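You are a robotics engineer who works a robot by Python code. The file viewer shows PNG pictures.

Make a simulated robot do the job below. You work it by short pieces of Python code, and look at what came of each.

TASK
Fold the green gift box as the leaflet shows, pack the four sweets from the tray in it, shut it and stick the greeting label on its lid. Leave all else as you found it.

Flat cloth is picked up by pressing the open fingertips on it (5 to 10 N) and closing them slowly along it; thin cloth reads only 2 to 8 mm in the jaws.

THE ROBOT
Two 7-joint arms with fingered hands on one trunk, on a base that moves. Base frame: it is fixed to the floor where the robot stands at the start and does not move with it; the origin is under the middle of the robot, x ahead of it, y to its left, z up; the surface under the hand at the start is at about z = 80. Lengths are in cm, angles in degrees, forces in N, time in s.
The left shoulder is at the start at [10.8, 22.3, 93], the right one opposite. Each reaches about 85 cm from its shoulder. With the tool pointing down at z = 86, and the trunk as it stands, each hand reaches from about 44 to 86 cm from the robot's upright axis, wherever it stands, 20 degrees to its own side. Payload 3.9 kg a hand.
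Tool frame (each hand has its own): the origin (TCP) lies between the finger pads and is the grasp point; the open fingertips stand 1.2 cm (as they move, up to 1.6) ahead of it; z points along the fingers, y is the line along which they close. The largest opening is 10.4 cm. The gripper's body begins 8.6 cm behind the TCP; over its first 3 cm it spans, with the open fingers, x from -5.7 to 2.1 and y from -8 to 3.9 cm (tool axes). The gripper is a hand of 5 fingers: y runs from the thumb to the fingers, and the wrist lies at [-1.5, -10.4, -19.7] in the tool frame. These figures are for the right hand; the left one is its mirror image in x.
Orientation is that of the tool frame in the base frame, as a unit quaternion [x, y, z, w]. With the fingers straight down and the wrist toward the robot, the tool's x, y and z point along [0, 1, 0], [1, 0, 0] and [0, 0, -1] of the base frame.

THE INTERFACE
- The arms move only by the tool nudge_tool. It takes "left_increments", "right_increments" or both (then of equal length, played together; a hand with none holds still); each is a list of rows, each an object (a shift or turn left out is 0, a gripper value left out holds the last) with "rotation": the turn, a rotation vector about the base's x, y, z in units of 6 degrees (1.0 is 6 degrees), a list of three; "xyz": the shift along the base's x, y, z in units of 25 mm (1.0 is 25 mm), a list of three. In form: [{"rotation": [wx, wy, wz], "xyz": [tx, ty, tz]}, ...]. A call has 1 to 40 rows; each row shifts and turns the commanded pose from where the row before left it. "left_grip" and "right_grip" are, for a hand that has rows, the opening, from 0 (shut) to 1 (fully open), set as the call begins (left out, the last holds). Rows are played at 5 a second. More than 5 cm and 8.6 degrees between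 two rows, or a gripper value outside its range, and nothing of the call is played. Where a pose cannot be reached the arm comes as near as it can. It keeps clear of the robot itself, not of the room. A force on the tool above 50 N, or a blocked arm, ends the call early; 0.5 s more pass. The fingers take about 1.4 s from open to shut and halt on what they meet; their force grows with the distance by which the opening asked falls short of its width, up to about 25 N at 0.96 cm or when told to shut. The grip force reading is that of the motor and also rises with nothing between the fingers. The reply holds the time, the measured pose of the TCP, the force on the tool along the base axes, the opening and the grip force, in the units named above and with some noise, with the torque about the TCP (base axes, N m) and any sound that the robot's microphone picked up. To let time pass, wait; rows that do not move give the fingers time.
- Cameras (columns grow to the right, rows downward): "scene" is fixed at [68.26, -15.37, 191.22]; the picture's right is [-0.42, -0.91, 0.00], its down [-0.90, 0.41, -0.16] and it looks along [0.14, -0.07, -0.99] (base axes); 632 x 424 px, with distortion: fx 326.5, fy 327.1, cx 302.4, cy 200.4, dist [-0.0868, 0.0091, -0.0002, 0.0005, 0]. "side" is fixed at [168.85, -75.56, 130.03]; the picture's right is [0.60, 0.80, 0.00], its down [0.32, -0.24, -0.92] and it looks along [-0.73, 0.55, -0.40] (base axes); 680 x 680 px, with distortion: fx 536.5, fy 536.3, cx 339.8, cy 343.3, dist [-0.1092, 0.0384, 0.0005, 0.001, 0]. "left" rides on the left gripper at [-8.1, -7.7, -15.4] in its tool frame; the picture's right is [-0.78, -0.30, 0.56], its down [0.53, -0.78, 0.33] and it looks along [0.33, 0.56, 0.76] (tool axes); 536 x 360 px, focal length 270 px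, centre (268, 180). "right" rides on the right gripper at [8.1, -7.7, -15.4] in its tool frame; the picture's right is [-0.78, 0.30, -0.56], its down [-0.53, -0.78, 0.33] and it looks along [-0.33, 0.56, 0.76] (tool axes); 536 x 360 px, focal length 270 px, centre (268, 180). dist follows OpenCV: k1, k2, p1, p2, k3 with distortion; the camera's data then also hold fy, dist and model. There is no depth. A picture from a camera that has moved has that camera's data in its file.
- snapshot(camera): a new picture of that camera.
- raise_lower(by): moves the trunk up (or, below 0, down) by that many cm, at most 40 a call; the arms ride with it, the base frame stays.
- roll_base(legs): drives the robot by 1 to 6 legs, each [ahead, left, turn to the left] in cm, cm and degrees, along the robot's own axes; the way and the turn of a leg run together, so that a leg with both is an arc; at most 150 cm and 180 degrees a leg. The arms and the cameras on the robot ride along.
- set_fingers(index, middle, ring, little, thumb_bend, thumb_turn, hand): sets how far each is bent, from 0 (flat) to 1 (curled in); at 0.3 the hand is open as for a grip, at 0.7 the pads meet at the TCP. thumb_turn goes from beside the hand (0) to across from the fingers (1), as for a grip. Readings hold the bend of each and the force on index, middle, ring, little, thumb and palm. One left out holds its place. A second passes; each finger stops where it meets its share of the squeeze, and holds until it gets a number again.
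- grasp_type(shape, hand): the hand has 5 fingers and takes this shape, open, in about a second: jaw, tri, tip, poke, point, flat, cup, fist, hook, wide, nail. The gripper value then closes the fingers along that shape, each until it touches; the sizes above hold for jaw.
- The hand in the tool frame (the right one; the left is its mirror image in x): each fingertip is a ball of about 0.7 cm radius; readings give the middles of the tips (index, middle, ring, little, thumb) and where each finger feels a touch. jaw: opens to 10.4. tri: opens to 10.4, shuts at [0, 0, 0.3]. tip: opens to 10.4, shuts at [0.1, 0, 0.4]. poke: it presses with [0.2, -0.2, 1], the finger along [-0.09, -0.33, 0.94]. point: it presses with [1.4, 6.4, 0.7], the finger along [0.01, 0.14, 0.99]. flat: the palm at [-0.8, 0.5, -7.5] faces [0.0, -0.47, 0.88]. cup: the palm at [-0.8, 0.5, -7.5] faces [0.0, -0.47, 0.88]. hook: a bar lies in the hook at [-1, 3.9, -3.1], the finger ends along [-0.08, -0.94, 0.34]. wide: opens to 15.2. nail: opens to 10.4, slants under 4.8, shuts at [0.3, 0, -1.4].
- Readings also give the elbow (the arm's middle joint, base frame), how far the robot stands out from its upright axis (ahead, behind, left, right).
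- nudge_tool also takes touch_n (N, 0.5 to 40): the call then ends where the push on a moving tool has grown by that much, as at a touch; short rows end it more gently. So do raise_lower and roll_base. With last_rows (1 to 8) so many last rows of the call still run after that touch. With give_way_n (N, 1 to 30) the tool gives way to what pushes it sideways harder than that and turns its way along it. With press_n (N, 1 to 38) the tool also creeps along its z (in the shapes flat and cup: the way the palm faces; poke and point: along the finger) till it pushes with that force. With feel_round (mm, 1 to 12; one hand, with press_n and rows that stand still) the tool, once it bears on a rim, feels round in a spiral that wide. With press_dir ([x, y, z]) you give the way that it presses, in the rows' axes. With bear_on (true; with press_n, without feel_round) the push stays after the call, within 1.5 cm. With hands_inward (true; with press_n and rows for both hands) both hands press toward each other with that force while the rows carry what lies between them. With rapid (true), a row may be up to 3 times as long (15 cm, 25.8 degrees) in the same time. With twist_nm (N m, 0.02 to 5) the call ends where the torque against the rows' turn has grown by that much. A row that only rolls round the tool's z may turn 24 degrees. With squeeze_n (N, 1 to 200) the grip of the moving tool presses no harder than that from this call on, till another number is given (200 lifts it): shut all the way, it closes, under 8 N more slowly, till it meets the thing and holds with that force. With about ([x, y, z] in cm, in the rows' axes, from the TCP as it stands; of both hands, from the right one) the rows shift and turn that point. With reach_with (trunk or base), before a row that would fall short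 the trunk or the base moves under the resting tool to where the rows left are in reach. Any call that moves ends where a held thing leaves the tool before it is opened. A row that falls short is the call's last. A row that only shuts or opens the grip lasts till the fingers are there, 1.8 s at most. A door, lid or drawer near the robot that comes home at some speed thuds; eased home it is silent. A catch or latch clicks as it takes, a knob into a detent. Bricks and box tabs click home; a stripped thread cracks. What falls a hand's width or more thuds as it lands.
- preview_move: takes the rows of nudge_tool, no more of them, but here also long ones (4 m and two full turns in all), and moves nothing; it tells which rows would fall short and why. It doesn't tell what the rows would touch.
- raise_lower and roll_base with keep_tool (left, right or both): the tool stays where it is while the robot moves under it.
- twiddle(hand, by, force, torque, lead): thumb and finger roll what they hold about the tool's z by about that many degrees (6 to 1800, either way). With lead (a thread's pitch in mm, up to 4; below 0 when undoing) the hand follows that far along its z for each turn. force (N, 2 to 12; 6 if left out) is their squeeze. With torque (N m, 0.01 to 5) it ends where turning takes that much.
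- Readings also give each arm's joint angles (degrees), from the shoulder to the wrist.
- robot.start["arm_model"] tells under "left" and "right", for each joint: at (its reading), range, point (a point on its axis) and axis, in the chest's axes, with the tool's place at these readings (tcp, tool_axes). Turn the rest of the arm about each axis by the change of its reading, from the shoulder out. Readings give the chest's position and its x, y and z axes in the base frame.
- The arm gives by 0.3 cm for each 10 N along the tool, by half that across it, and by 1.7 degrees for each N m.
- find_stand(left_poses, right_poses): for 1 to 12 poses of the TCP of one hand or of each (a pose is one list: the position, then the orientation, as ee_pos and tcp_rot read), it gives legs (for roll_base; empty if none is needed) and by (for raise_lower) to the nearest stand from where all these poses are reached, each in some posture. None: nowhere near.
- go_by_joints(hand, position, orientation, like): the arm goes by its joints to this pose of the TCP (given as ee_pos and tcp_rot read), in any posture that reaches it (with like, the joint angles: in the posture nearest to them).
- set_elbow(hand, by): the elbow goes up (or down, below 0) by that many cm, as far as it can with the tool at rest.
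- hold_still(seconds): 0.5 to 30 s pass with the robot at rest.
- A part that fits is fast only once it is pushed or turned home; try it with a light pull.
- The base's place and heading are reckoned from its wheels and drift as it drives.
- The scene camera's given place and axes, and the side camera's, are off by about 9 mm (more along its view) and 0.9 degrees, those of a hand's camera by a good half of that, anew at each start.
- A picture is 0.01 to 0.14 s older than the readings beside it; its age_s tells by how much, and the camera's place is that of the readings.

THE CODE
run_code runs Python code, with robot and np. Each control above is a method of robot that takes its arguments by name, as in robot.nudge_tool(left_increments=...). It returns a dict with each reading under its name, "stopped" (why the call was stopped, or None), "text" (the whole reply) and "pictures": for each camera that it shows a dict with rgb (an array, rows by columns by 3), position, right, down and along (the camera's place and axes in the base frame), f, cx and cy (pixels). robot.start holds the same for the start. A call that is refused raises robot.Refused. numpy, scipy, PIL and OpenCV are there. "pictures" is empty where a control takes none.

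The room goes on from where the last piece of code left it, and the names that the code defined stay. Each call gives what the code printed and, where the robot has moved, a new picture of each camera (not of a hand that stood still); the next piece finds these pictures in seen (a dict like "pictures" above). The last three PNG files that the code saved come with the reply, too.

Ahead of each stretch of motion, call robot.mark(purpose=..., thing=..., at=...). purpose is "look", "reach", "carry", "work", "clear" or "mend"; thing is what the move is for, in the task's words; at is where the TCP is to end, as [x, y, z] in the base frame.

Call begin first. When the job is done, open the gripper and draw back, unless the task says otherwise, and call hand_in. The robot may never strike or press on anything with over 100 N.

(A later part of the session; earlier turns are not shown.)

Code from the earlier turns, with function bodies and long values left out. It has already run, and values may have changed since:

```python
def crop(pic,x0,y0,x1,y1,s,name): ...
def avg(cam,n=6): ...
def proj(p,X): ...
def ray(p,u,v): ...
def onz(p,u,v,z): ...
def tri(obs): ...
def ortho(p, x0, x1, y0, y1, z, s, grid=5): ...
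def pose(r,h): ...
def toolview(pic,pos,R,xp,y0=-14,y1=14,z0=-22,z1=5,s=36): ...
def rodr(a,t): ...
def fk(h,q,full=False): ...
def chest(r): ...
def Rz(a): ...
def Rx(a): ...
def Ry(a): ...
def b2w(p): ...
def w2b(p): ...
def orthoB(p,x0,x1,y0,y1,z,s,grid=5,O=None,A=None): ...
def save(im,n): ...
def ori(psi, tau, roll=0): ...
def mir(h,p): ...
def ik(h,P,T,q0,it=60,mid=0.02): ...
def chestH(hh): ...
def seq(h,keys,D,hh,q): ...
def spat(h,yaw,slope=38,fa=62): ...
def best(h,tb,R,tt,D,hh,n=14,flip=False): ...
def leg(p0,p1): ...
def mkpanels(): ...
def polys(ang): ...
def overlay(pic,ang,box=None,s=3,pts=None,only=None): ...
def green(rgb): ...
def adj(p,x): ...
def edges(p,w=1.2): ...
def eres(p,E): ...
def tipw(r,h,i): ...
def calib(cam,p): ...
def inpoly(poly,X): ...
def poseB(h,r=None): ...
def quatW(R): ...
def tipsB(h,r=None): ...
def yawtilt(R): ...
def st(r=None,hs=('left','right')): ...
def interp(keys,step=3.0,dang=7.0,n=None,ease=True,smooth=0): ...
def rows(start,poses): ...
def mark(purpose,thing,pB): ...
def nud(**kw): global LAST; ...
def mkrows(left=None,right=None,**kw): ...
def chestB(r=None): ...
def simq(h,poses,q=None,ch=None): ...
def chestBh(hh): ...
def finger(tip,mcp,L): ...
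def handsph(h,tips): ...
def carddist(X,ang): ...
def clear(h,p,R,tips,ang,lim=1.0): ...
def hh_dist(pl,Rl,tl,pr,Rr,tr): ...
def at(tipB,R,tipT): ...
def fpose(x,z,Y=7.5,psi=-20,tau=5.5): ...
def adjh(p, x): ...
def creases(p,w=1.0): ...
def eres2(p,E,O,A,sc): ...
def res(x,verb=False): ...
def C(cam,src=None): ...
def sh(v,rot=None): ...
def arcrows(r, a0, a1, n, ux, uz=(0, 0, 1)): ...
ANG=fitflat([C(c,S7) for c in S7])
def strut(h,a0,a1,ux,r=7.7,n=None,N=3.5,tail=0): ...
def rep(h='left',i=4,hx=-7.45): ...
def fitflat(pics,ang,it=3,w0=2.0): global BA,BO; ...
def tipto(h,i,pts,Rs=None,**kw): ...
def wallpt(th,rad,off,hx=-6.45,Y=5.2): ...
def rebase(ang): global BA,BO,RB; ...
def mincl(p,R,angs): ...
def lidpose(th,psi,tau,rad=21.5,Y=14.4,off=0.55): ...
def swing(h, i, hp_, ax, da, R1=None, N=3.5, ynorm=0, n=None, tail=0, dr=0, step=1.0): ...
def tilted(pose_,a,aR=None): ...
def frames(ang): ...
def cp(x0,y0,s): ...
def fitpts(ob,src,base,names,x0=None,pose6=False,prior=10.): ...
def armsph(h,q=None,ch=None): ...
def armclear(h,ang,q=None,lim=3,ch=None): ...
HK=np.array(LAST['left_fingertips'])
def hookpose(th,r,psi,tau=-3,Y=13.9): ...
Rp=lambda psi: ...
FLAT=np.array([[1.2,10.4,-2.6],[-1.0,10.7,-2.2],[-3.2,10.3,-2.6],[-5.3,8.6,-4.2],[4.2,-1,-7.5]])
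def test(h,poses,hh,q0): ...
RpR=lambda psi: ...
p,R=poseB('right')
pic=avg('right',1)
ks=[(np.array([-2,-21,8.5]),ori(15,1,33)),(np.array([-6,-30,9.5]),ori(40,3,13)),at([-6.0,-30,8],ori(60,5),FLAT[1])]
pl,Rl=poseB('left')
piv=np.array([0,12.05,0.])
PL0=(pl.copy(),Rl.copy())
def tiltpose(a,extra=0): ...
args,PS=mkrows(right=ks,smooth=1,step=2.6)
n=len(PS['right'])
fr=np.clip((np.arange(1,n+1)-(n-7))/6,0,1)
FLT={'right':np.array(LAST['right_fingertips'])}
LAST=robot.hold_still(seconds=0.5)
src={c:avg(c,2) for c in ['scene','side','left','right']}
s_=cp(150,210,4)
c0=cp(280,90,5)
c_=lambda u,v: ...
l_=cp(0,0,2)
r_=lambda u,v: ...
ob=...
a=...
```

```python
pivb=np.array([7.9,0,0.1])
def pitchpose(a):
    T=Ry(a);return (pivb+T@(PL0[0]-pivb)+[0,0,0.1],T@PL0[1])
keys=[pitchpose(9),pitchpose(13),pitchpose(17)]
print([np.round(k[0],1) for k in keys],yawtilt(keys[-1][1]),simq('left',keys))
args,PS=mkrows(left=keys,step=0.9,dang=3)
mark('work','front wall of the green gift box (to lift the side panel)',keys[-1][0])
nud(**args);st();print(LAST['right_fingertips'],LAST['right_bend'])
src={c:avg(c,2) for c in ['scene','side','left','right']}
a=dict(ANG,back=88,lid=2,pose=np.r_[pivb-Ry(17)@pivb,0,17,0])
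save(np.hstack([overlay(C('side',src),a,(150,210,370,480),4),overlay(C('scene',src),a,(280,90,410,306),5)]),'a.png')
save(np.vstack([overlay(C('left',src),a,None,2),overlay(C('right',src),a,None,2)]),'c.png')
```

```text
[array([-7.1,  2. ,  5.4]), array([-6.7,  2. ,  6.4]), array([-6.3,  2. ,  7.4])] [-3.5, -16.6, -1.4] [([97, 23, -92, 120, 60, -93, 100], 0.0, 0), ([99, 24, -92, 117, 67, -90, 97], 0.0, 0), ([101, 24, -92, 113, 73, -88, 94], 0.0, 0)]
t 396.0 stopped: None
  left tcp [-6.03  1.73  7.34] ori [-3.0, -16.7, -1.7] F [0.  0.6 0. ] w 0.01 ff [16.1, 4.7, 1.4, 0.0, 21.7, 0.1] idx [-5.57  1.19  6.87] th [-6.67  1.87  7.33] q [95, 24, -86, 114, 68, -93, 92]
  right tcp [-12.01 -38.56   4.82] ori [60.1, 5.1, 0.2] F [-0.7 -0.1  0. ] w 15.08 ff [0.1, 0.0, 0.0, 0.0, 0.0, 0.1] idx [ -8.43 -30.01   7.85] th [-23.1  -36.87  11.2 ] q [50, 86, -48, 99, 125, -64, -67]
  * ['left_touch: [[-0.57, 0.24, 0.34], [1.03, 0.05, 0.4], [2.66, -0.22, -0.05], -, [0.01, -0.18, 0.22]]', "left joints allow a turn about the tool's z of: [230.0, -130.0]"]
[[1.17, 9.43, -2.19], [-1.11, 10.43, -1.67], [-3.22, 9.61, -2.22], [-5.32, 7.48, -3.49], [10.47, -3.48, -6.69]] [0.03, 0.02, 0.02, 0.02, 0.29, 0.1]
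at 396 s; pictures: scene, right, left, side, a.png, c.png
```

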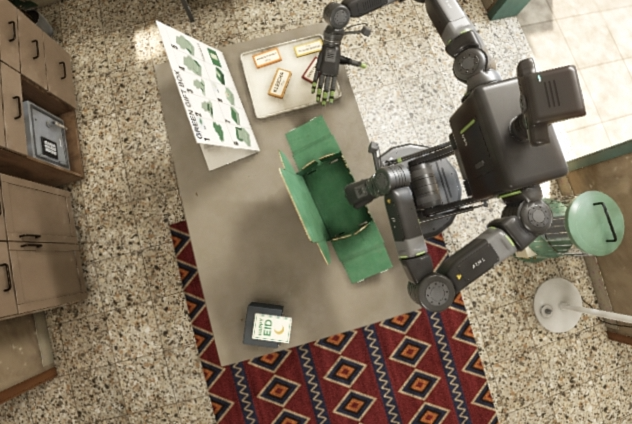

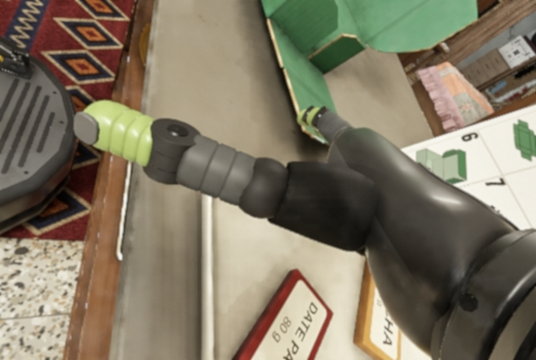

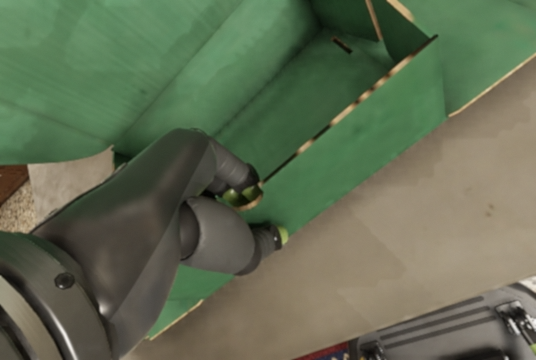

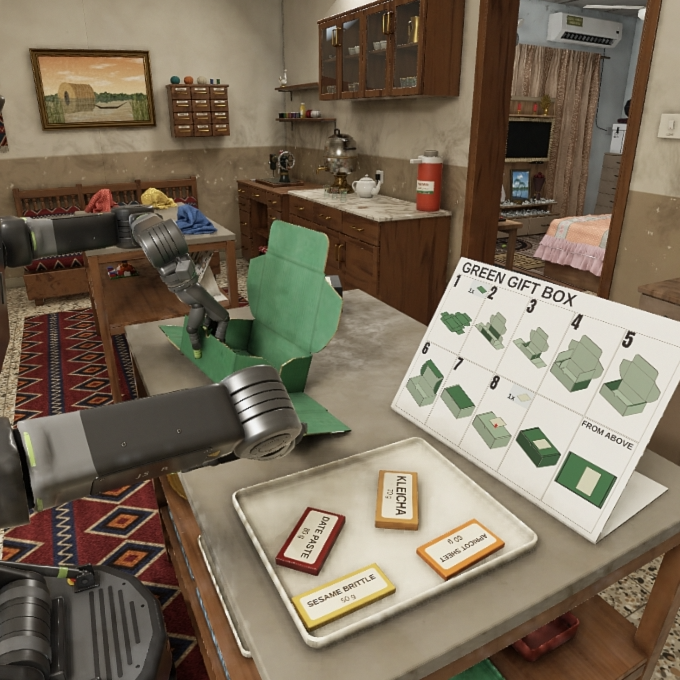

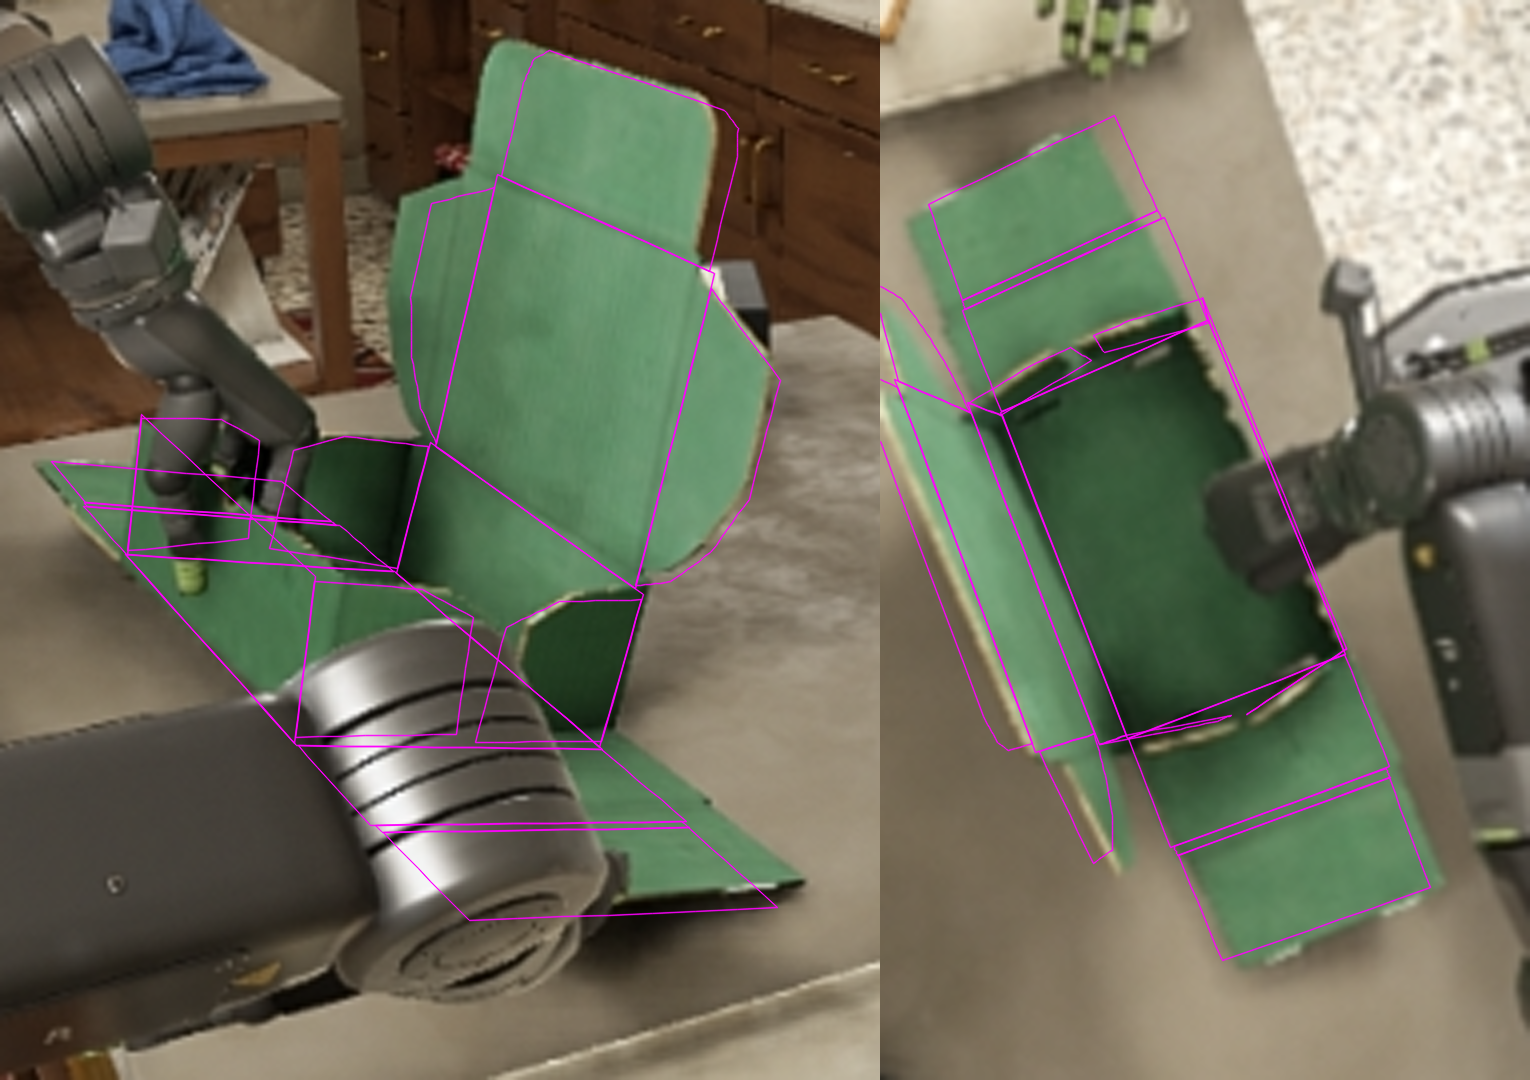

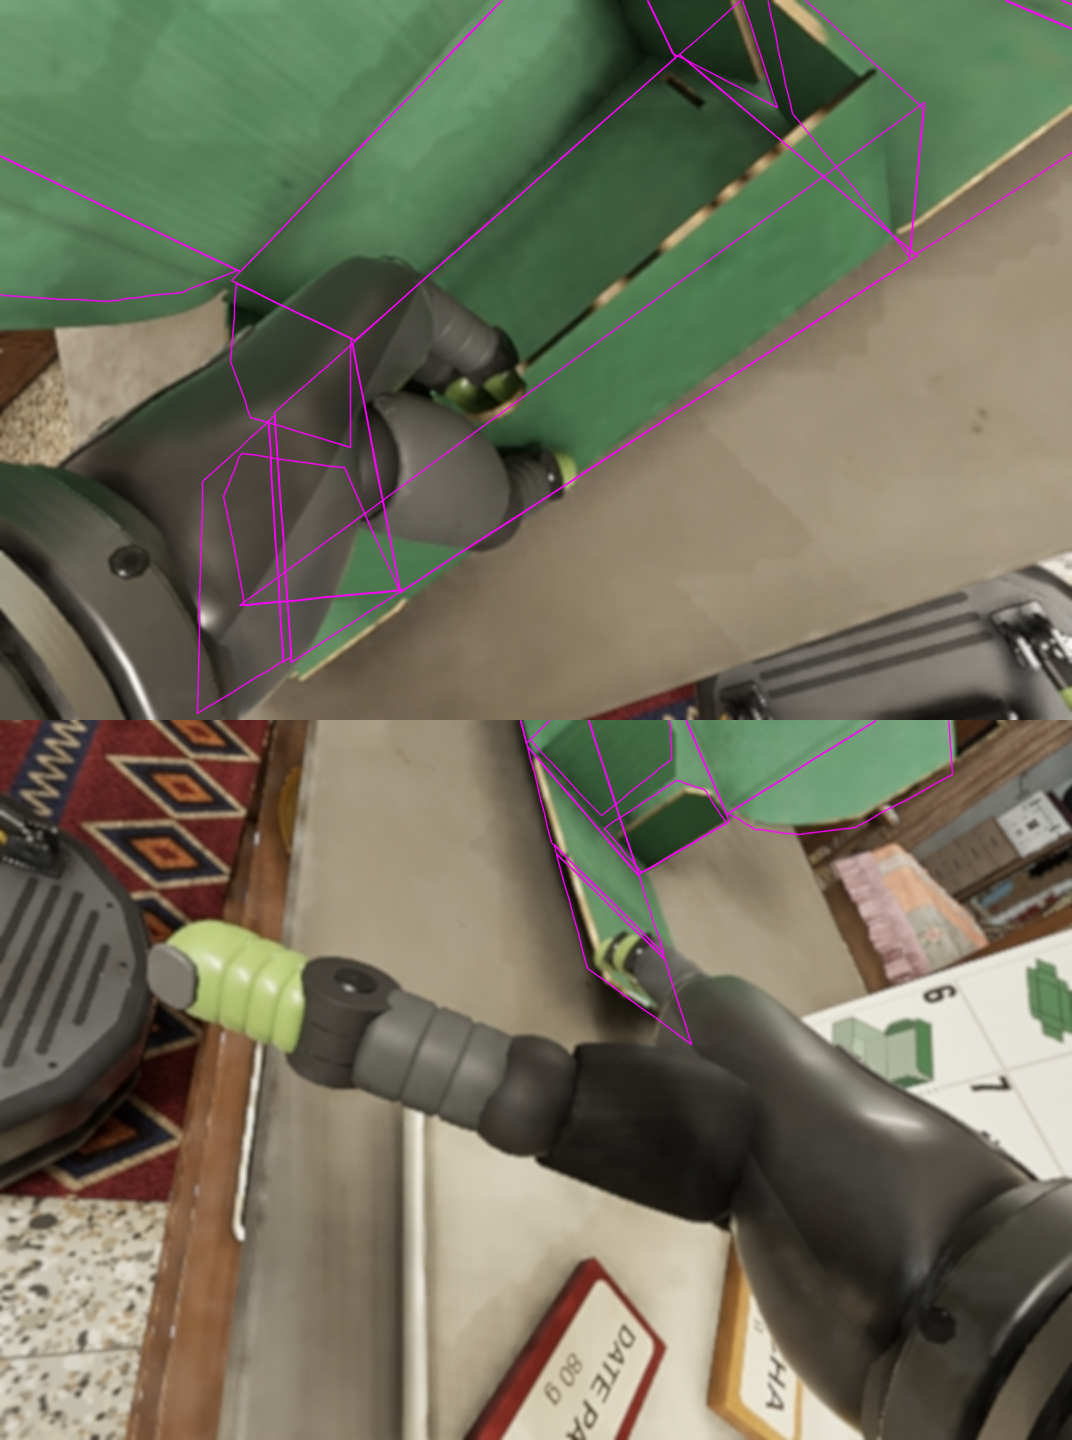

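```python
ob=[('side','inR',(7.25,-28),s_(804,882)),('side','sideR',(7.75,-19.85),s_(713,802)),('side','base',(7.8,-12.05),s_(614,730)),('side','inL',(-7.25,28),s_(36,463)),('side','dustR',(27.75,-17.85),s_(775,362)),('side','dustL',(27.75,17.85),s_(400,201)),
('scene','inR',(7.25,-28),c_(907,220)),('scene','inR',(-7.25,-28),c_(1093,131)),('scene','inL',(7.25,28),c_(1240,971)),('scene','inL',(-7.25,28),c_(1444,884)),('scene','front',(-15.5,11.8),c_(1346,655)),('scene','dustL',(27.75,17.85),c_(1118,872)),
('left','front',(-15.5,-11.8),l_(876,70)),('left','base',(-7.8,-12.05),l_(897,233)),('left','base',(-7.8,12.05),l_(405,600)),('left','back',(15.55,11.8),l_(225,292)),
('right','base',(-7.8,-12.05),r_(534,756)),('right','sideR',(-7.75,-19.85),r_(563,852)),('right','inR',(-7.25,-28),r_(601,974)),('right','base',(7.8,-12.05),r_(645,868)),('right','back',(15.55,-11.8),r_(724,813))]
a=fitpts(ob,src,dict(ANG,sideL=0,sideR=0,back=88),['front','back','lid','sideL','sideR'],x0=[0.5,1,2.3,0,16,3],pose6=True,prior=10)
print(np.round(polys(a)['inR'],1),np.round(polys(a)['base'],1))
FLT['right']=np.array(LAST['right_fingertips']);FLT['left']=FLT['right']*[-1,1,1];tm=FLT['right'][1]
ks=[at([-7.5,-29.3,3.4],ori(58,10),tm),at([-6,-26.5,1.7],ori(57,13),tm),at([-3.2,-22.3,1.3],ori(57,14),tm)]
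args,PS=mkrows(right=ks,smooth=1,step=2.0)
for (p,R),q in zip(PS['right'],simq('right',PS['right'])):
    T=p+FLT['right']@R.T;S,N=handsph('right',FLT['right']);X=p+S[:,:3]@R.T;m=(X[:,0]>-17-S[:,3])&(X[:,1]<-33.3-0.143*X[:,0]+S[:,3])
    print(np.round(T[1],1),np.round(T[4],1),q,clear('right',p,R,FLT['right'],a,0.7),'over tray',np.round((X[m,2]-S[m,3]).min(),1),N[m][(X[m,2]-S[m,3]).argmin()],armclear('right',a,q[0],lim=5))
```

```text
rms 1.25 {'front': np.float64(89.2), 'back': np.float64(87.4), 'lid': np.float64(5.1), 'sideL': np.float64(1.4), 'sideR': np.float64(-1.0)} [ 0.6  0.3  2.3 -0.6 15.9  2.8]
[[ -5.5 -20.5   4.4]
 [  8.8 -19.8   0.3]
 [  8.9 -27.3   0.3]
 [ -5.  -28.    4.3]] [[ -6.2 -12.1   4.6]
 [  8.8 -11.4   0.4]
 [  7.6  12.7   0.3]
 [ -7.4  12.    4.5]]
[ -6.3 -30.    6.5] [-23.5 -36.6  10.1] ([48, 87, -48, 99, 126, -62, -68], 0.0, 0) [] over tray 6.6 ring3 []
[ -6.7 -29.8   5.4] [-24.1 -36.2   8.5] ([45, 88, -50, 100, 129, -57, -72], 0.0, 0) [] over tray 5.4 ring3 []
[ -7.1 -29.3   4.1] [-24.6 -35.6   6.8] ([42, 89, -51, 101, 133, -53, -75], 0.0, 0) [] over tray 4.0 th1 []
[ -7.  -28.5   3. ] [-24.6 -34.7   5.4] ([41, 89, -52, 101, 134, -50, -77], 0.0, 0) [] over tray 2.6 th1 []
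[ -6.4 -27.3   2.3] [-24.1 -33.4   4.3] ([39, 87, -52, 102, 134, -47, -77], 0.0, 0) [] over tray 1.4 th1 []
[ -5.6 -26.    1.8] [-23.3 -32.    3.5] ([38, 85, -51, 102, 132, -45, -76], 0.0, 0) ['th1/table 0.7'] over tray 0.7 th1 []
[ -4.7 -24.5   1.5] [-22.4 -30.5   3.2] ([37, 82, -49, 103, 129, -45, -72], 0.0, 0) ['ring2/inR 0.1', 'ring3/inR 0.5', 'th1/table 0.3'] over tray 0.3 th1 []
[ -3.8 -23.2   1.4] [-21.5 -29.3   2.9] ([37, 80, -48, 103, 125, -44, -69], 0.0, 0) ['lit2/inR 0.2', 'lit3/inR 0.1', 'mid1/inR 0.3', 'mid2/inR 0.2', 'ring1/inR -0.5', 'ring2/inR -0.4', 'ring3/inR 0.3', 'mid3/table 0.7', 'th1/table 0.1'] over tray 0.1 th1 []
[ -3.2 -22.3   1.3] [-20.9 -28.3   2.8] ([37, 78, -46, 104, 122, -45, -66], 0.0, 0) ['lit2/inR -0.7', 'lit3/inR -0.5', 'mid1/inR -0.2', 'mid2/inR -0.1', 'ring1/inR -0.9', 'ring2/inR -0.7', 'ring3/inR 0.3', 'mid3/table 0.6', 'th1/table -0.1', 'th2/table 0.6'] over tray -0.1 th1 []
at 396 s; pictures: none, as the robot has not moved
```

```python
ks=[at([-7.5,-29.5,3.6],ori(56,10),tm),at([-6,-27,1.8],ori(53,13),tm),at([-3.0,-23.4,1.35],ori(52,14),tm)]
args,PS=mkrows(right=ks,smooth=1,step=2.0)
mark('reach','right side wall of the green gift box',ks[-1][0])
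nud(**args,touch_n=5);st(hs=['right']);print(tipsB('right').round(1))
if LAST['stopped'] is None:
    keys=[pitchpose(11),pitchpose(5),pitchpose(0.3)]
    args,PS=mkrows(left=keys,step=1.2,dang=4)
    mark('work','front wall of the green gift box (to hold it)',keys[-1][0])
    nud(**args);st()
    nud(left_increments=[{}]*3,press_n=16,press_dir=[0,0,-1],bear_on=True);st()
src={c:avg(c,2) for c in ['scene','side','left','right']}
a=dict(ANG,back=87,lid=3,dx=0.5,dy=0.3,yaw=2.5,sideR=10)
save(np.hstack([overlay(C('side',src),a,(150,210,370,480),4),overlay(C('scene',src),a,(280,90,410,306),5)]),'a.png')
save(np.vstack([overlay(C('left',src),a,None,2),overlay(C('right',src),a,None,2)]),'c.png')
```

```text
t 401.9 stopped: None
  right tcp [ -9.92 -30.58  -2.8 ] ori [52.1, 14.0, -0.0] F [-0.5 -0.1  0.3] w 15.06 ff [0.1, 0.0, 0.2, 0.0, 0.0, 0.0] idx [ -5.55 -23.06   1.61] th [-21.25 -28.1    2.84] q [42, 81, -56, 106, 124, -36, -65]
  * ['left_touch: [[-0.61, 0.19, 0.27], [0.99, 0.0, 0.37], [2.65, -0.19, -0.02], -, [0.15, -0.23, 0.24]]', "right joints allow a turn about the tool's z of: [20.0, -150.0]"]
[[ -5.6 -23.1   1.6]
 [ -3.1 -23.6   1.4]
 [ -2.  -25.6   1.7]
 [ -1.8 -28.8   2.4]
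 [-21.3 -28.1   2.8]]
t 403.5 stopped: None
  left tcp [-7.68  2.21  3.09] ori [-3.5, -0.2, -0.5] F [ 1.1 -0.1  1.7] w 0.0 ff [14.4, 4.8, 1.7, 0.1, 20.2, 0.0] idx [-7.1   1.67  2.77] th [-8.35  2.25  2.72] q [92, 22, -96, 126, 46, -97, 107]
  right tcp [ -9.96 -30.59  -2.81] ori [52.1, 14.0, -0.1] F [-0.8 -0.5 -0.8] w 15.06 ff [0.0, 0.8, 0.0, 0.0, 0.0, 0.0] idx [ -5.59 -23.07   1.59] th [-21.3  -28.1    2.82] q [42, 81, -56, 106, 124, -36, -65]
  * ['left_touch: [[-0.61, 0.26, 0.31], [1.06, -0.06, 0.33], [2.56, -0.36, 0.05], -, [-0.02, -0.16, 0.19]]', 'right_touch: [-, [-1.26, 8.19, -4.96], -, -, -]', "left joints allow a turn about the tool's z of: [260.0, -70.0]"]
t 405.0 stopped: None
  left tcp [-7.64  2.14  3.05] ori [-3.7, 0.2, -0.7] F [-1.4  1.1 15.9] w 0.0 ff [16.3, 6.4, 1.9, 0.0, 24.9, 0.0] idx [-7.13  1.69  2.84] th [-8.32  2.19  2.77] q [91, 22, -96, 125, 45, -97, 107]
  right tcp [ -9.96 -30.43  -2.75] ori [52.0, 14.1, 0.1] F [-0.6  0.2 -0.6] w 15.06 ff [0.0, 0.7, 0.1, 0.1, 0.1, 0.0] idx [ -5.58 -22.93   1.67] th [-21.28 -27.94   2.91] q [42, 81, -56, 106, 124, -36, -65]
  * ['left_mean force: [-0.28, -0.69, 11.27]', 'left_still pressing with: 16', 'left_touch: [[-0.68, 0.27, 0.33], [1.12, -0.1, 0.26], [2.71, -0.41, 0.07], -, [0.16, -0.36, 0.19]]', 'right_mean force: [0.1, 0.04, -0.41]', 'right_touch: [-, [-0.79, 8.78, -4.48], -, -, -]', "left joints allow a turn about the tool's z of: [260.0, -70.0]"]
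at 405 s; pictures: scene, right, left, side, a.png, c.png
```

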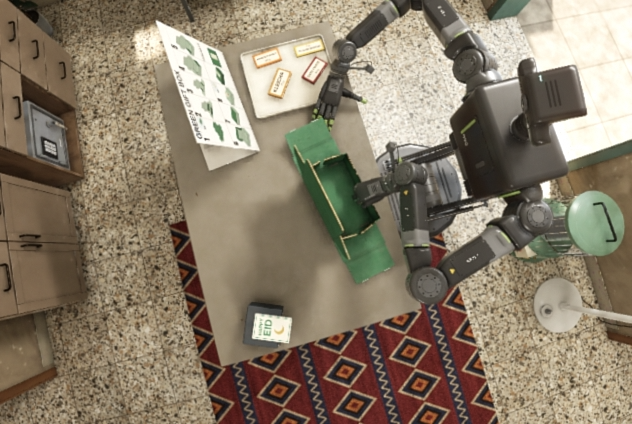

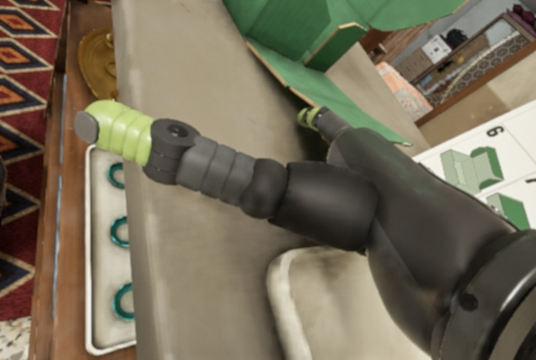

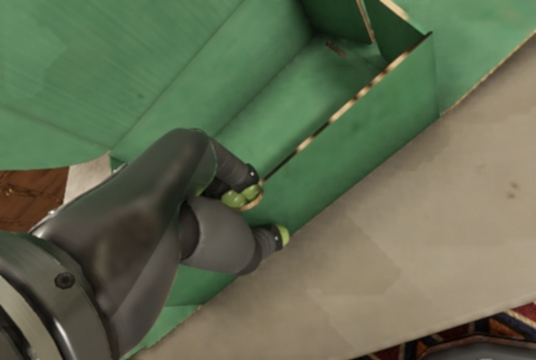

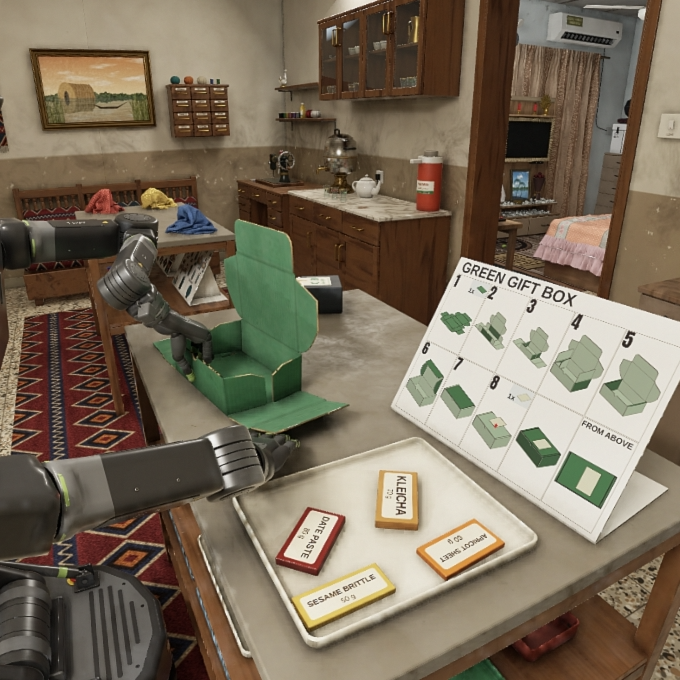

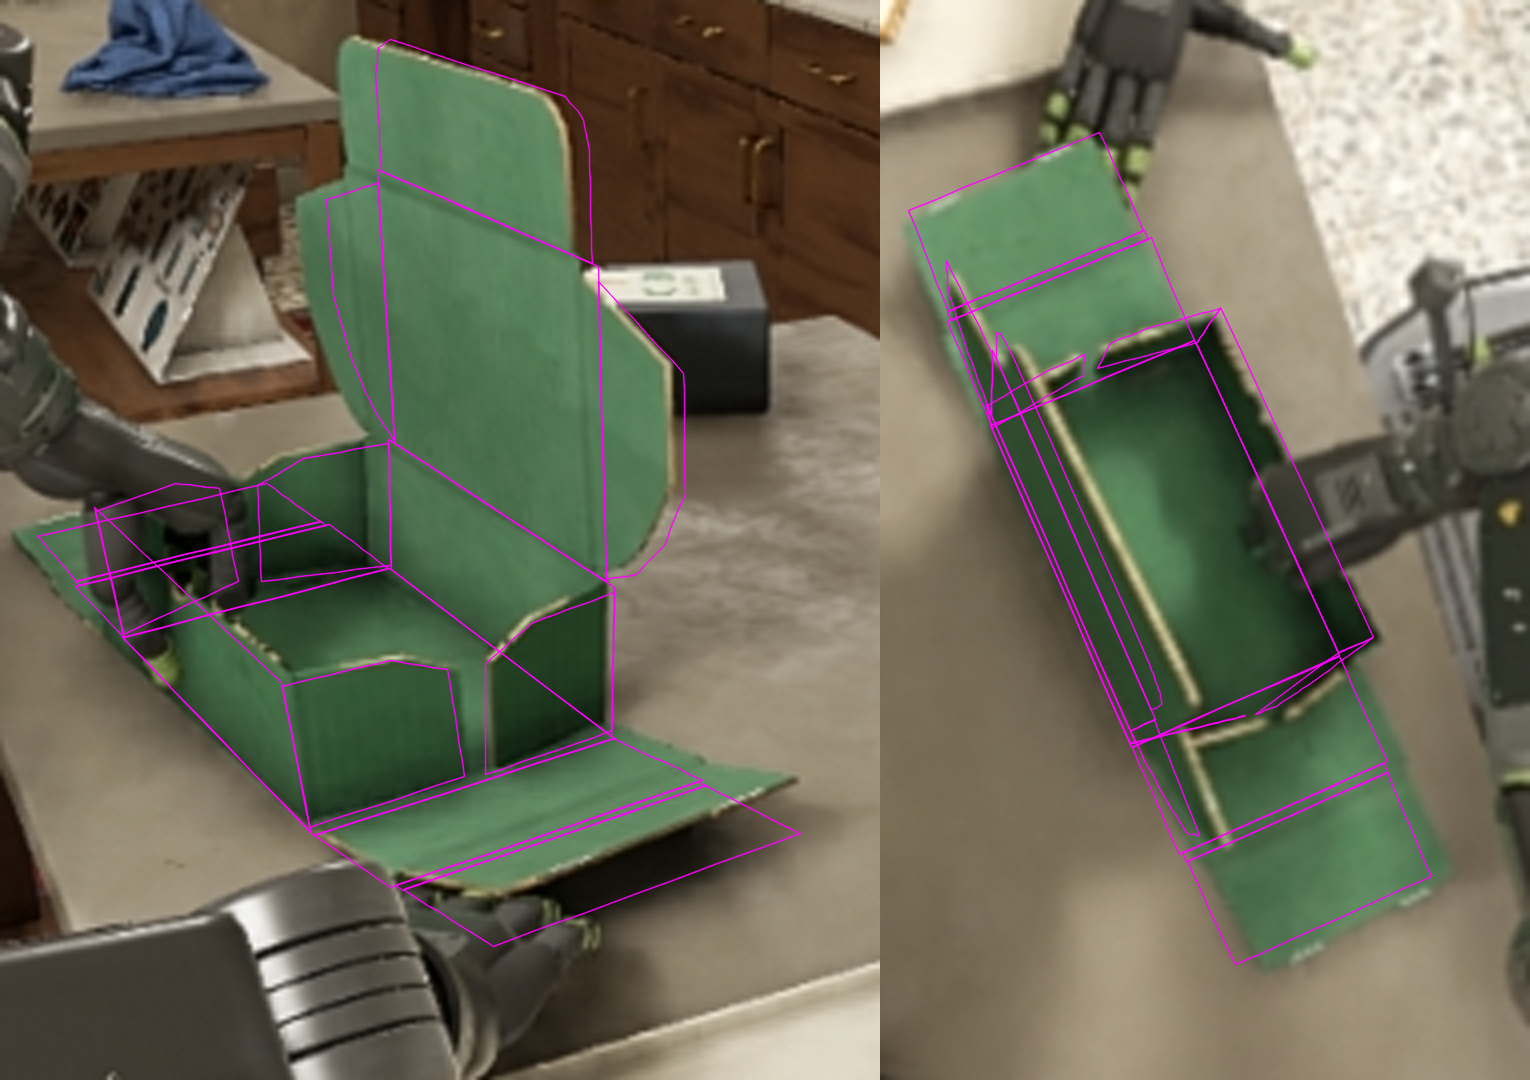

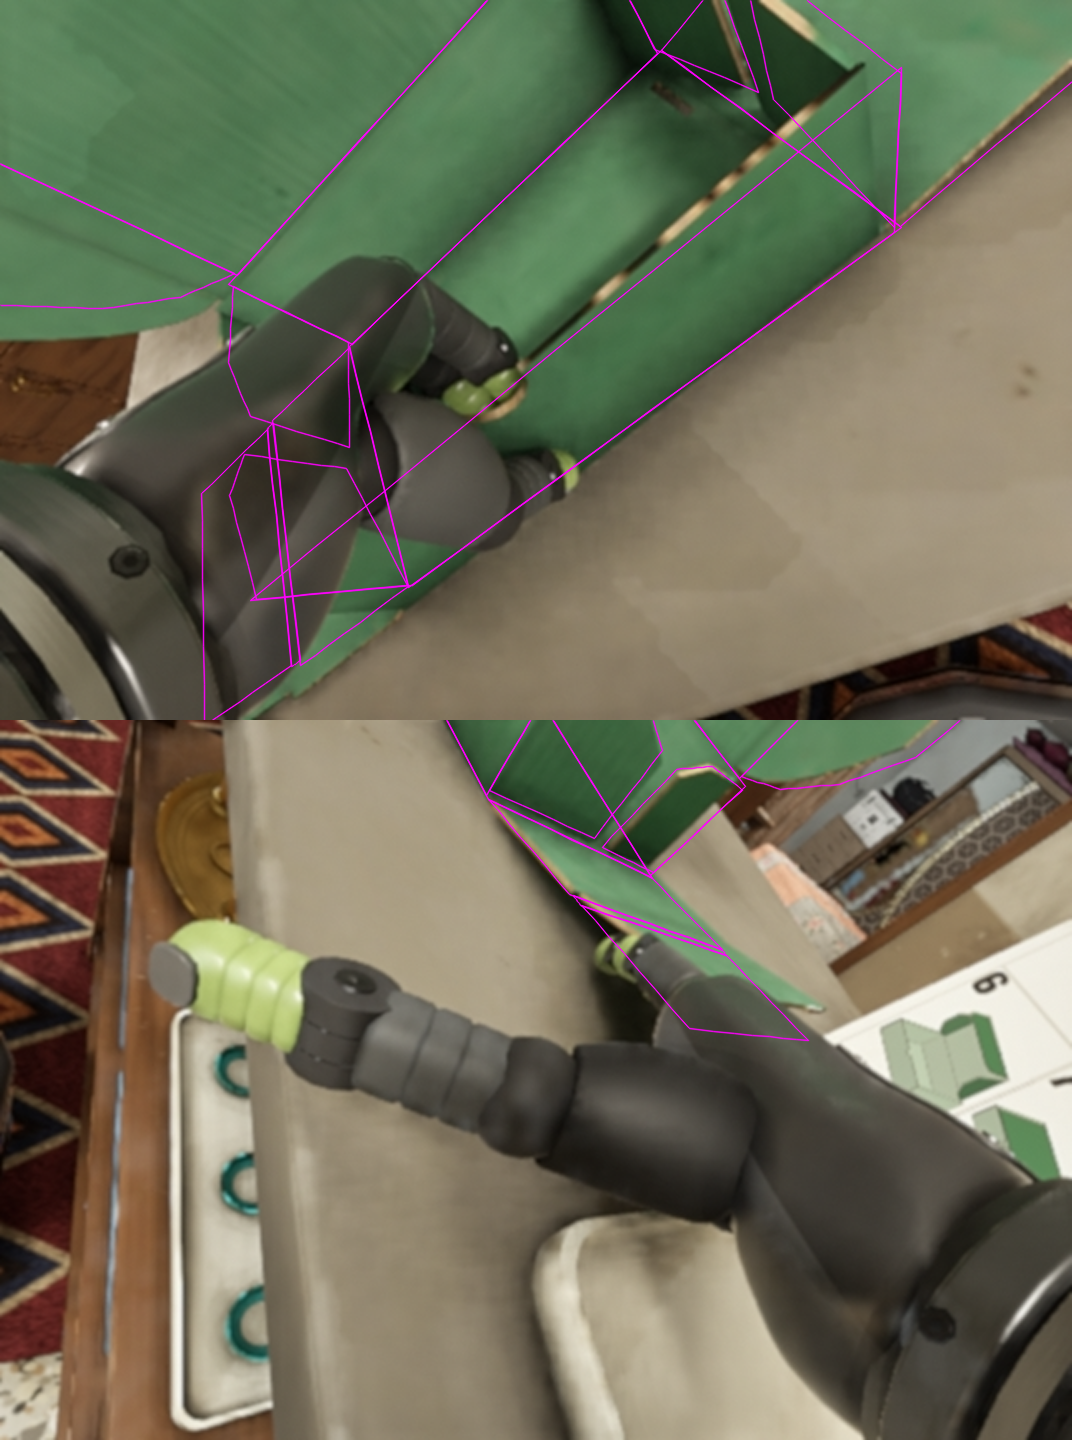

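```python
ob=[('side','inR',(7.25,-28),s_(797,779)),('side','inR',(-7.25,-28),s_(497,892)),('side','base',(7.8,-12.05),s_(607,729)),('side','base',(-7.8,-12.05),s_(314,829)),('side','inL',(-7.25,28),s_(12,535)),('side','dustR',(27.75,-17.85),s_(671,366)),('side','dustR',(30.1,-11.05),s_(583,274)),('side','dustL',(27.75,17.85),s_(297,200)),('side','back',(15.55,-11.8),s_(607,584)),('side','front',(-15.5,-11.8),s_(290,676)),('side','ebR',(13.7,-19.15),s_(489,660)),('side','efR',(-13.7,-19.15),s_(450,665)),
('scene','inR',(7.25,-28),c_(903,228)),('scene','inR',(-7.25,-28),c_(1095,137)),('scene','inL',(7.25,28),c_(1263,974)),('scene','inL',(-7.25,28),c_(1453,877)),('scene','front',(-15.5,11.8),c_(1380,640)),('scene','dustL',(27.75,17.85),c_(1226,843)),('scene','dustR',(27.75,-17.85),c_(953,275)),
('left','front',(-15.5,-11.8),l_(864,64)),('left','base',(-7.8,-12.05),l_(880,233)),('left','back',(15.55,11.8),l_(219,303)),('left','sideL',(-7.75,19.85),l_(294,695)),
('right','base',(-7.8,-12.05),r_(490,800)),('right','sideR',(-7.75,-19.85),r_(572,890)),('right','inR',(7.25,-28),r_(822,1009)),('right','base',(7.8,-12.05),r_(649,872)),('right','back',(15.55,-11.8),r_(740,779))]
a=fitpts(ob,src,dict(ANG,sideR=12,spR=4,inR=4,back=88,yaw=4),['dx','dy','yaw','front','back','lid','sideR','spR','inR','ebR','efR'],prior=10)
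save(np.hstack([overlay(C('side',src),a,(150,210,370,480),4),overlay(C('scene',src),a,(280,90,410,306),5)]),'a.png')
```

```text
rms 0.82 {'dx': np.float64(0.3), 'dy': np.float64(1.0), 'yaw': np.float64(4.7), 'front': np.float64(88.0), 'back': np.float64(86.6), 'lid': np.float64(5.3), 'sideR': np.float64(9.9), 'spR': np.float64(5.8), 'inR': np.float64(5.8), 'ebR': np.float64(79.6), 'efR': np.float64(85.3)} []
at 405 s; pictures: a.png
```

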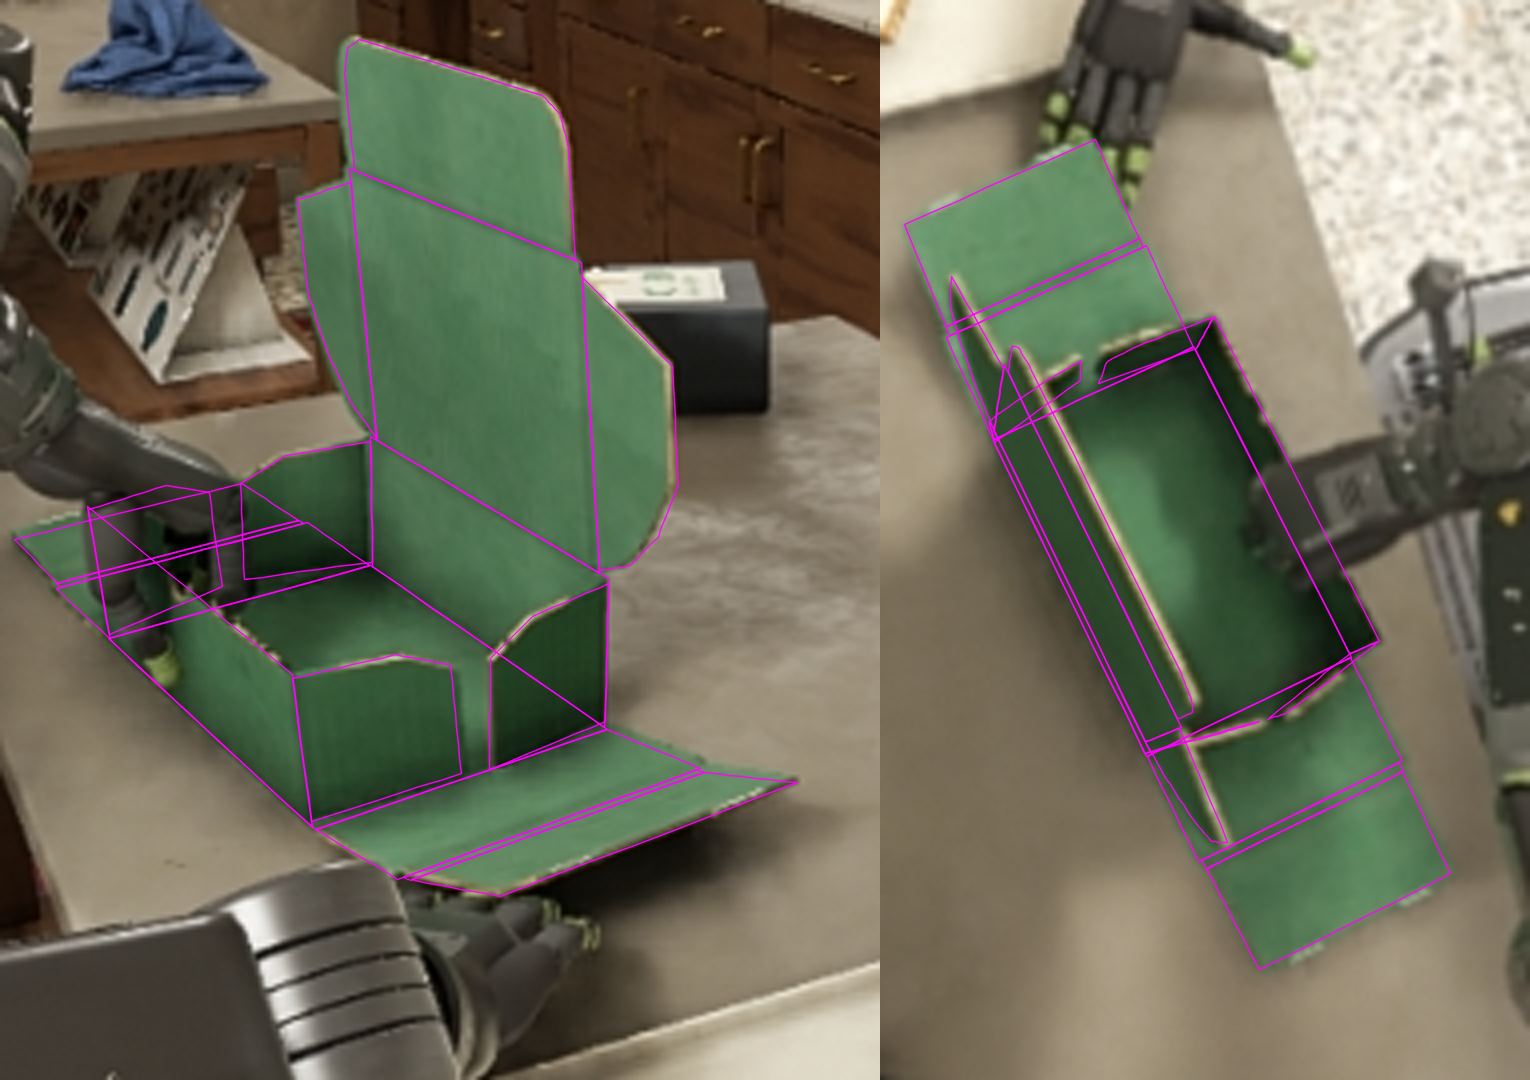

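```python
ANG.update({k:a[k] for k in ['dx','dy','yaw','front','back','lid','ebR','efR']});rebase(ANG)
def sidept(sg,al,phi,r,X,off=0.8):
    # centre of a fingertip on the outer face of the inner panel; al wall angle, phi total roll, r from inner hinge
    d=lambda a:np.array([-np.cos(np.radians(a)),np.sin(np.radians(a))])
    P=np.array([0,0.125])+7.8*d(al)+0.65*d(al+phi/2)+r*d(al+phi)+off*d(al+phi-90)
    return np.array([X,sg*(12.05-P[0]),P[1]])
def sang(sg,al,phi,base=None):
    k='L' if sg>0 else 'R';return dict(base or ANG,**{'side'+k:al,'sp'+k:phi/2,'in'+k:phi/2})
print(tipsB('right').round(1),yawtilt(poseB('right')[1]),poseB('left')[0],yawtilt(poseB('left')[1]))
plan=[(16,14,3.6,-4.8,50,14),(26,16,3.4,-4.3,54,14),(38,16,3.4,-3.8,58,13),(50,14,3.6,-3.2,62,12),(62,14,3.8,-2.6,66,11),(74,14,4.0,-2,70,10),(84,14,4.3,-1.5,73,9),(90,20,4.6,-1,76,7),(90,35,5,-0.7,78,5),(90,48,5.2,-0.5,80,4)]
PS=[at(sidept(-1,al,ph,r,X),ori(psi,tau),tm) for al,ph,r,X,psi,tau in plan]
PS[0]=(PS[0][0]+[0,0,-0.3],PS[0][1])
TLp=np.array(LAST['left_fingertips'])
for pl_,(p,R),q in zip(plan,PS,simq('right',PS)):
    A_=sang(-1,*pl_[:2]);print(pl_[:2],np.round(p+R@tm,1),q,clear('right',p,R,FLT['right'],A_,0.3),armclear('right',A_,q[0]),hh_dist(*poseB('left'),TLp,p,R,FLT['right']))
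print(np.abs([r_['xyz'] for r_ in rows(poseB('right'),PS)]).max())
```

```text
[[ -7.8 -23.3   1.7]
 [ -5.5 -23.7   1.8]
 [ -4.4 -26.2   1.7]
 [ -4.5 -29.4   2.4]
 [-23.8 -27.    2.9]] [47.3, 14.1, 0.1] [-7.77640524  1.81634881  3.05      ] [-8.4, 0.2, -0.7]
(16, 14) [ -4.8 -23.7   3.3] ([44, 80, -53, 105, 123, -43, -63], 0.0, 0) ['idx2/inR -0.2', 'idx3/inR -0.5', 'mid1/inR -0.2', 'mid2/inR -0.2', 'mid3/inR 0.0'] [] (22.3, 'idx1', 'idx3')
(26, 16) [ -4.3 -22.7   5.6] ([47, 77, -50, 103, 122, -50, -62], 0.0, 0) ['idx2/inR -0.7', 'idx3/inR -0.6', 'mid2/inR 0.1', 'mid3/inR -0.0'] [] (20.9, 'cam', 'idx2')
(38, 16) [ -3.8 -21.3   7.7] ([50, 74, -47, 102, 119, -58, -59], 0.0, 0) ['idx2/inR -0.4', 'idx3/inR -0.4', 'mid3/inR -0.0'] [] (19.2, 'cam', 'idx2')
(50, 14) [ -3.2 -19.7   9.5] ([55, 69, -46, 100, 116, -65, -56], 0.0, 0) ['idx2/inR 0.1', 'idx3/inR -0.3', 'mid3/inR -0.0'] [] (17.7, 'cam', 'idx2')
(62, 14) [ -2.6 -17.6  11.1] ([59, 64, -46, 98, 114, -71, -54], 0.0, 0) ['idx3/inR -0.1', 'mid3/inR -0.0'] [] (16.1, 'cam', 'idx2')
(74, 14) [ -2.  -15.2  12.2] ([63, 59, -47, 97, 112, -75, -53], 0.0, 0) ['idx3/inR 0.2', 'mid3/inR -0.0'] [] (14.0, 'palm', 'idx3')
(84, 14) [ -1.5 -13.   12.9] ([67, 55, -48, 95, 110, -78, -52], 0.0, 0) ['mid3/inR -0.0'] [] (12.1, 'palm', 'idx3')
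(90, 20) [ -1.  -11.1  13.2] ([71, 51, -50, 93, 108, -81, -51], 0.0, 0) ['mid3/inR -0.0'] [] (10.4, 'palm', 'idx3')
(90, 35) [-0.7 -9.6 13.1] ([73, 48, -52, 92, 107, -83, -50], 0.0, 0) ['mid3/inR -0.0'] [] (9.1, 'palm', 'idx3')
(90, 48) [-0.5 -8.5 12.6] ([75, 46, -54, 91, 107, -83, -51], 0.0, 0) ['mid3/inR -0.0'] [] (8.0, 'palm', 'idx3')
0.9028252609358812
at 405 s; pictures: none, as the robot has not moved
```

```python
mark('work','right side wall of the green gift box',PS[-1][0])
nud(right_increments=rows(poseB('right'),PS[:6]));st(hs=['right'])
if max(LAST['right_finger forces'])<2.5:
    nud(right_increments=rows(poseB('right'),PS[6:]));st()
src={c:avg(c,2) for c in ['scene','side','left','right']}
a=sang(-1,90,48)
save(np.hstack([overlay(C('side',src),a,(150,210,370,480),4),overlay(C('scene',src),a,(280,90,410,306),5)]),'a.png')
save(np.vstack([overlay(C('left',src),a,None,2),overlay(C('right',src),a,None,2)]),'c.png')
```

```text
t 406.7 stopped: None
  right tcp [ -6.22 -24.28   8.71] ori [70.0, 9.9, -0.2] F [-1.  -2.   0.4] w 15.15 ff [0.5, 0.3, 0.1, 0.0, 0.0, 0.1] idx [ -4.38 -15.3   12.84] th [-17.65 -25.    14.66] q [70, 62, -56, 97, 115, -71, -55]
  * ['left_still pressing with: 16', 'left_touch: [[-0.37, 0.07, 0.3], [1.09, -0.1, 0.36], [2.76, -0.4, -0.03], -, [0.07, -0.28, 0.12]]', 'right_touch: [[1.77, 10.33, -2.46], [-0.76, 11.25, -1.7], -, -, -]', "right joints allow a turn about the tool's z of: [200.0, -130.0]"]
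t 408.2 stopped: None
  left tcp [-7.94  1.71  2.87] ori [-8.5, 0.0, -0.6] F [-1.1  1.5 14.6] w 0.05 ff [14.3, 7.6, 3.1, 0.0, 25.9, 0.0] idx [-7.47  1.36  2.58] th [-8.61  1.81  2.59] q [91, 22, -96, 125, 45, -97, 107]
  right tcp [ -3.45 -18.37  10.23] ori [79.6, 4.2, -0.0] F [ 1.1 -0.7  1. ] w 15.14 ff [0.1, 2.2, 0.0, 0.0, 0.1, 0.1] idx [-2.83 -9.07 13.04] th [-14.47 -20.38  16.65] q [78, 48, -59, 92, 109, -80, -51]
  * ['left_still pressing with: 16', 'left_touch: [[-0.3, 0.15, 0.27], [1.09, 0.02, 0.28], [2.61, -0.3, -0.03], -, [0.08, -0.17, 0.19]]', 'right_touch: [-, [-1.19, 11.55, -2.05], -, -, -]', "right joints allow a turn about the tool's z of: [230.0, -130.0]"]
at 408 s; pictures: scene, right, side, a.png, c.png
```

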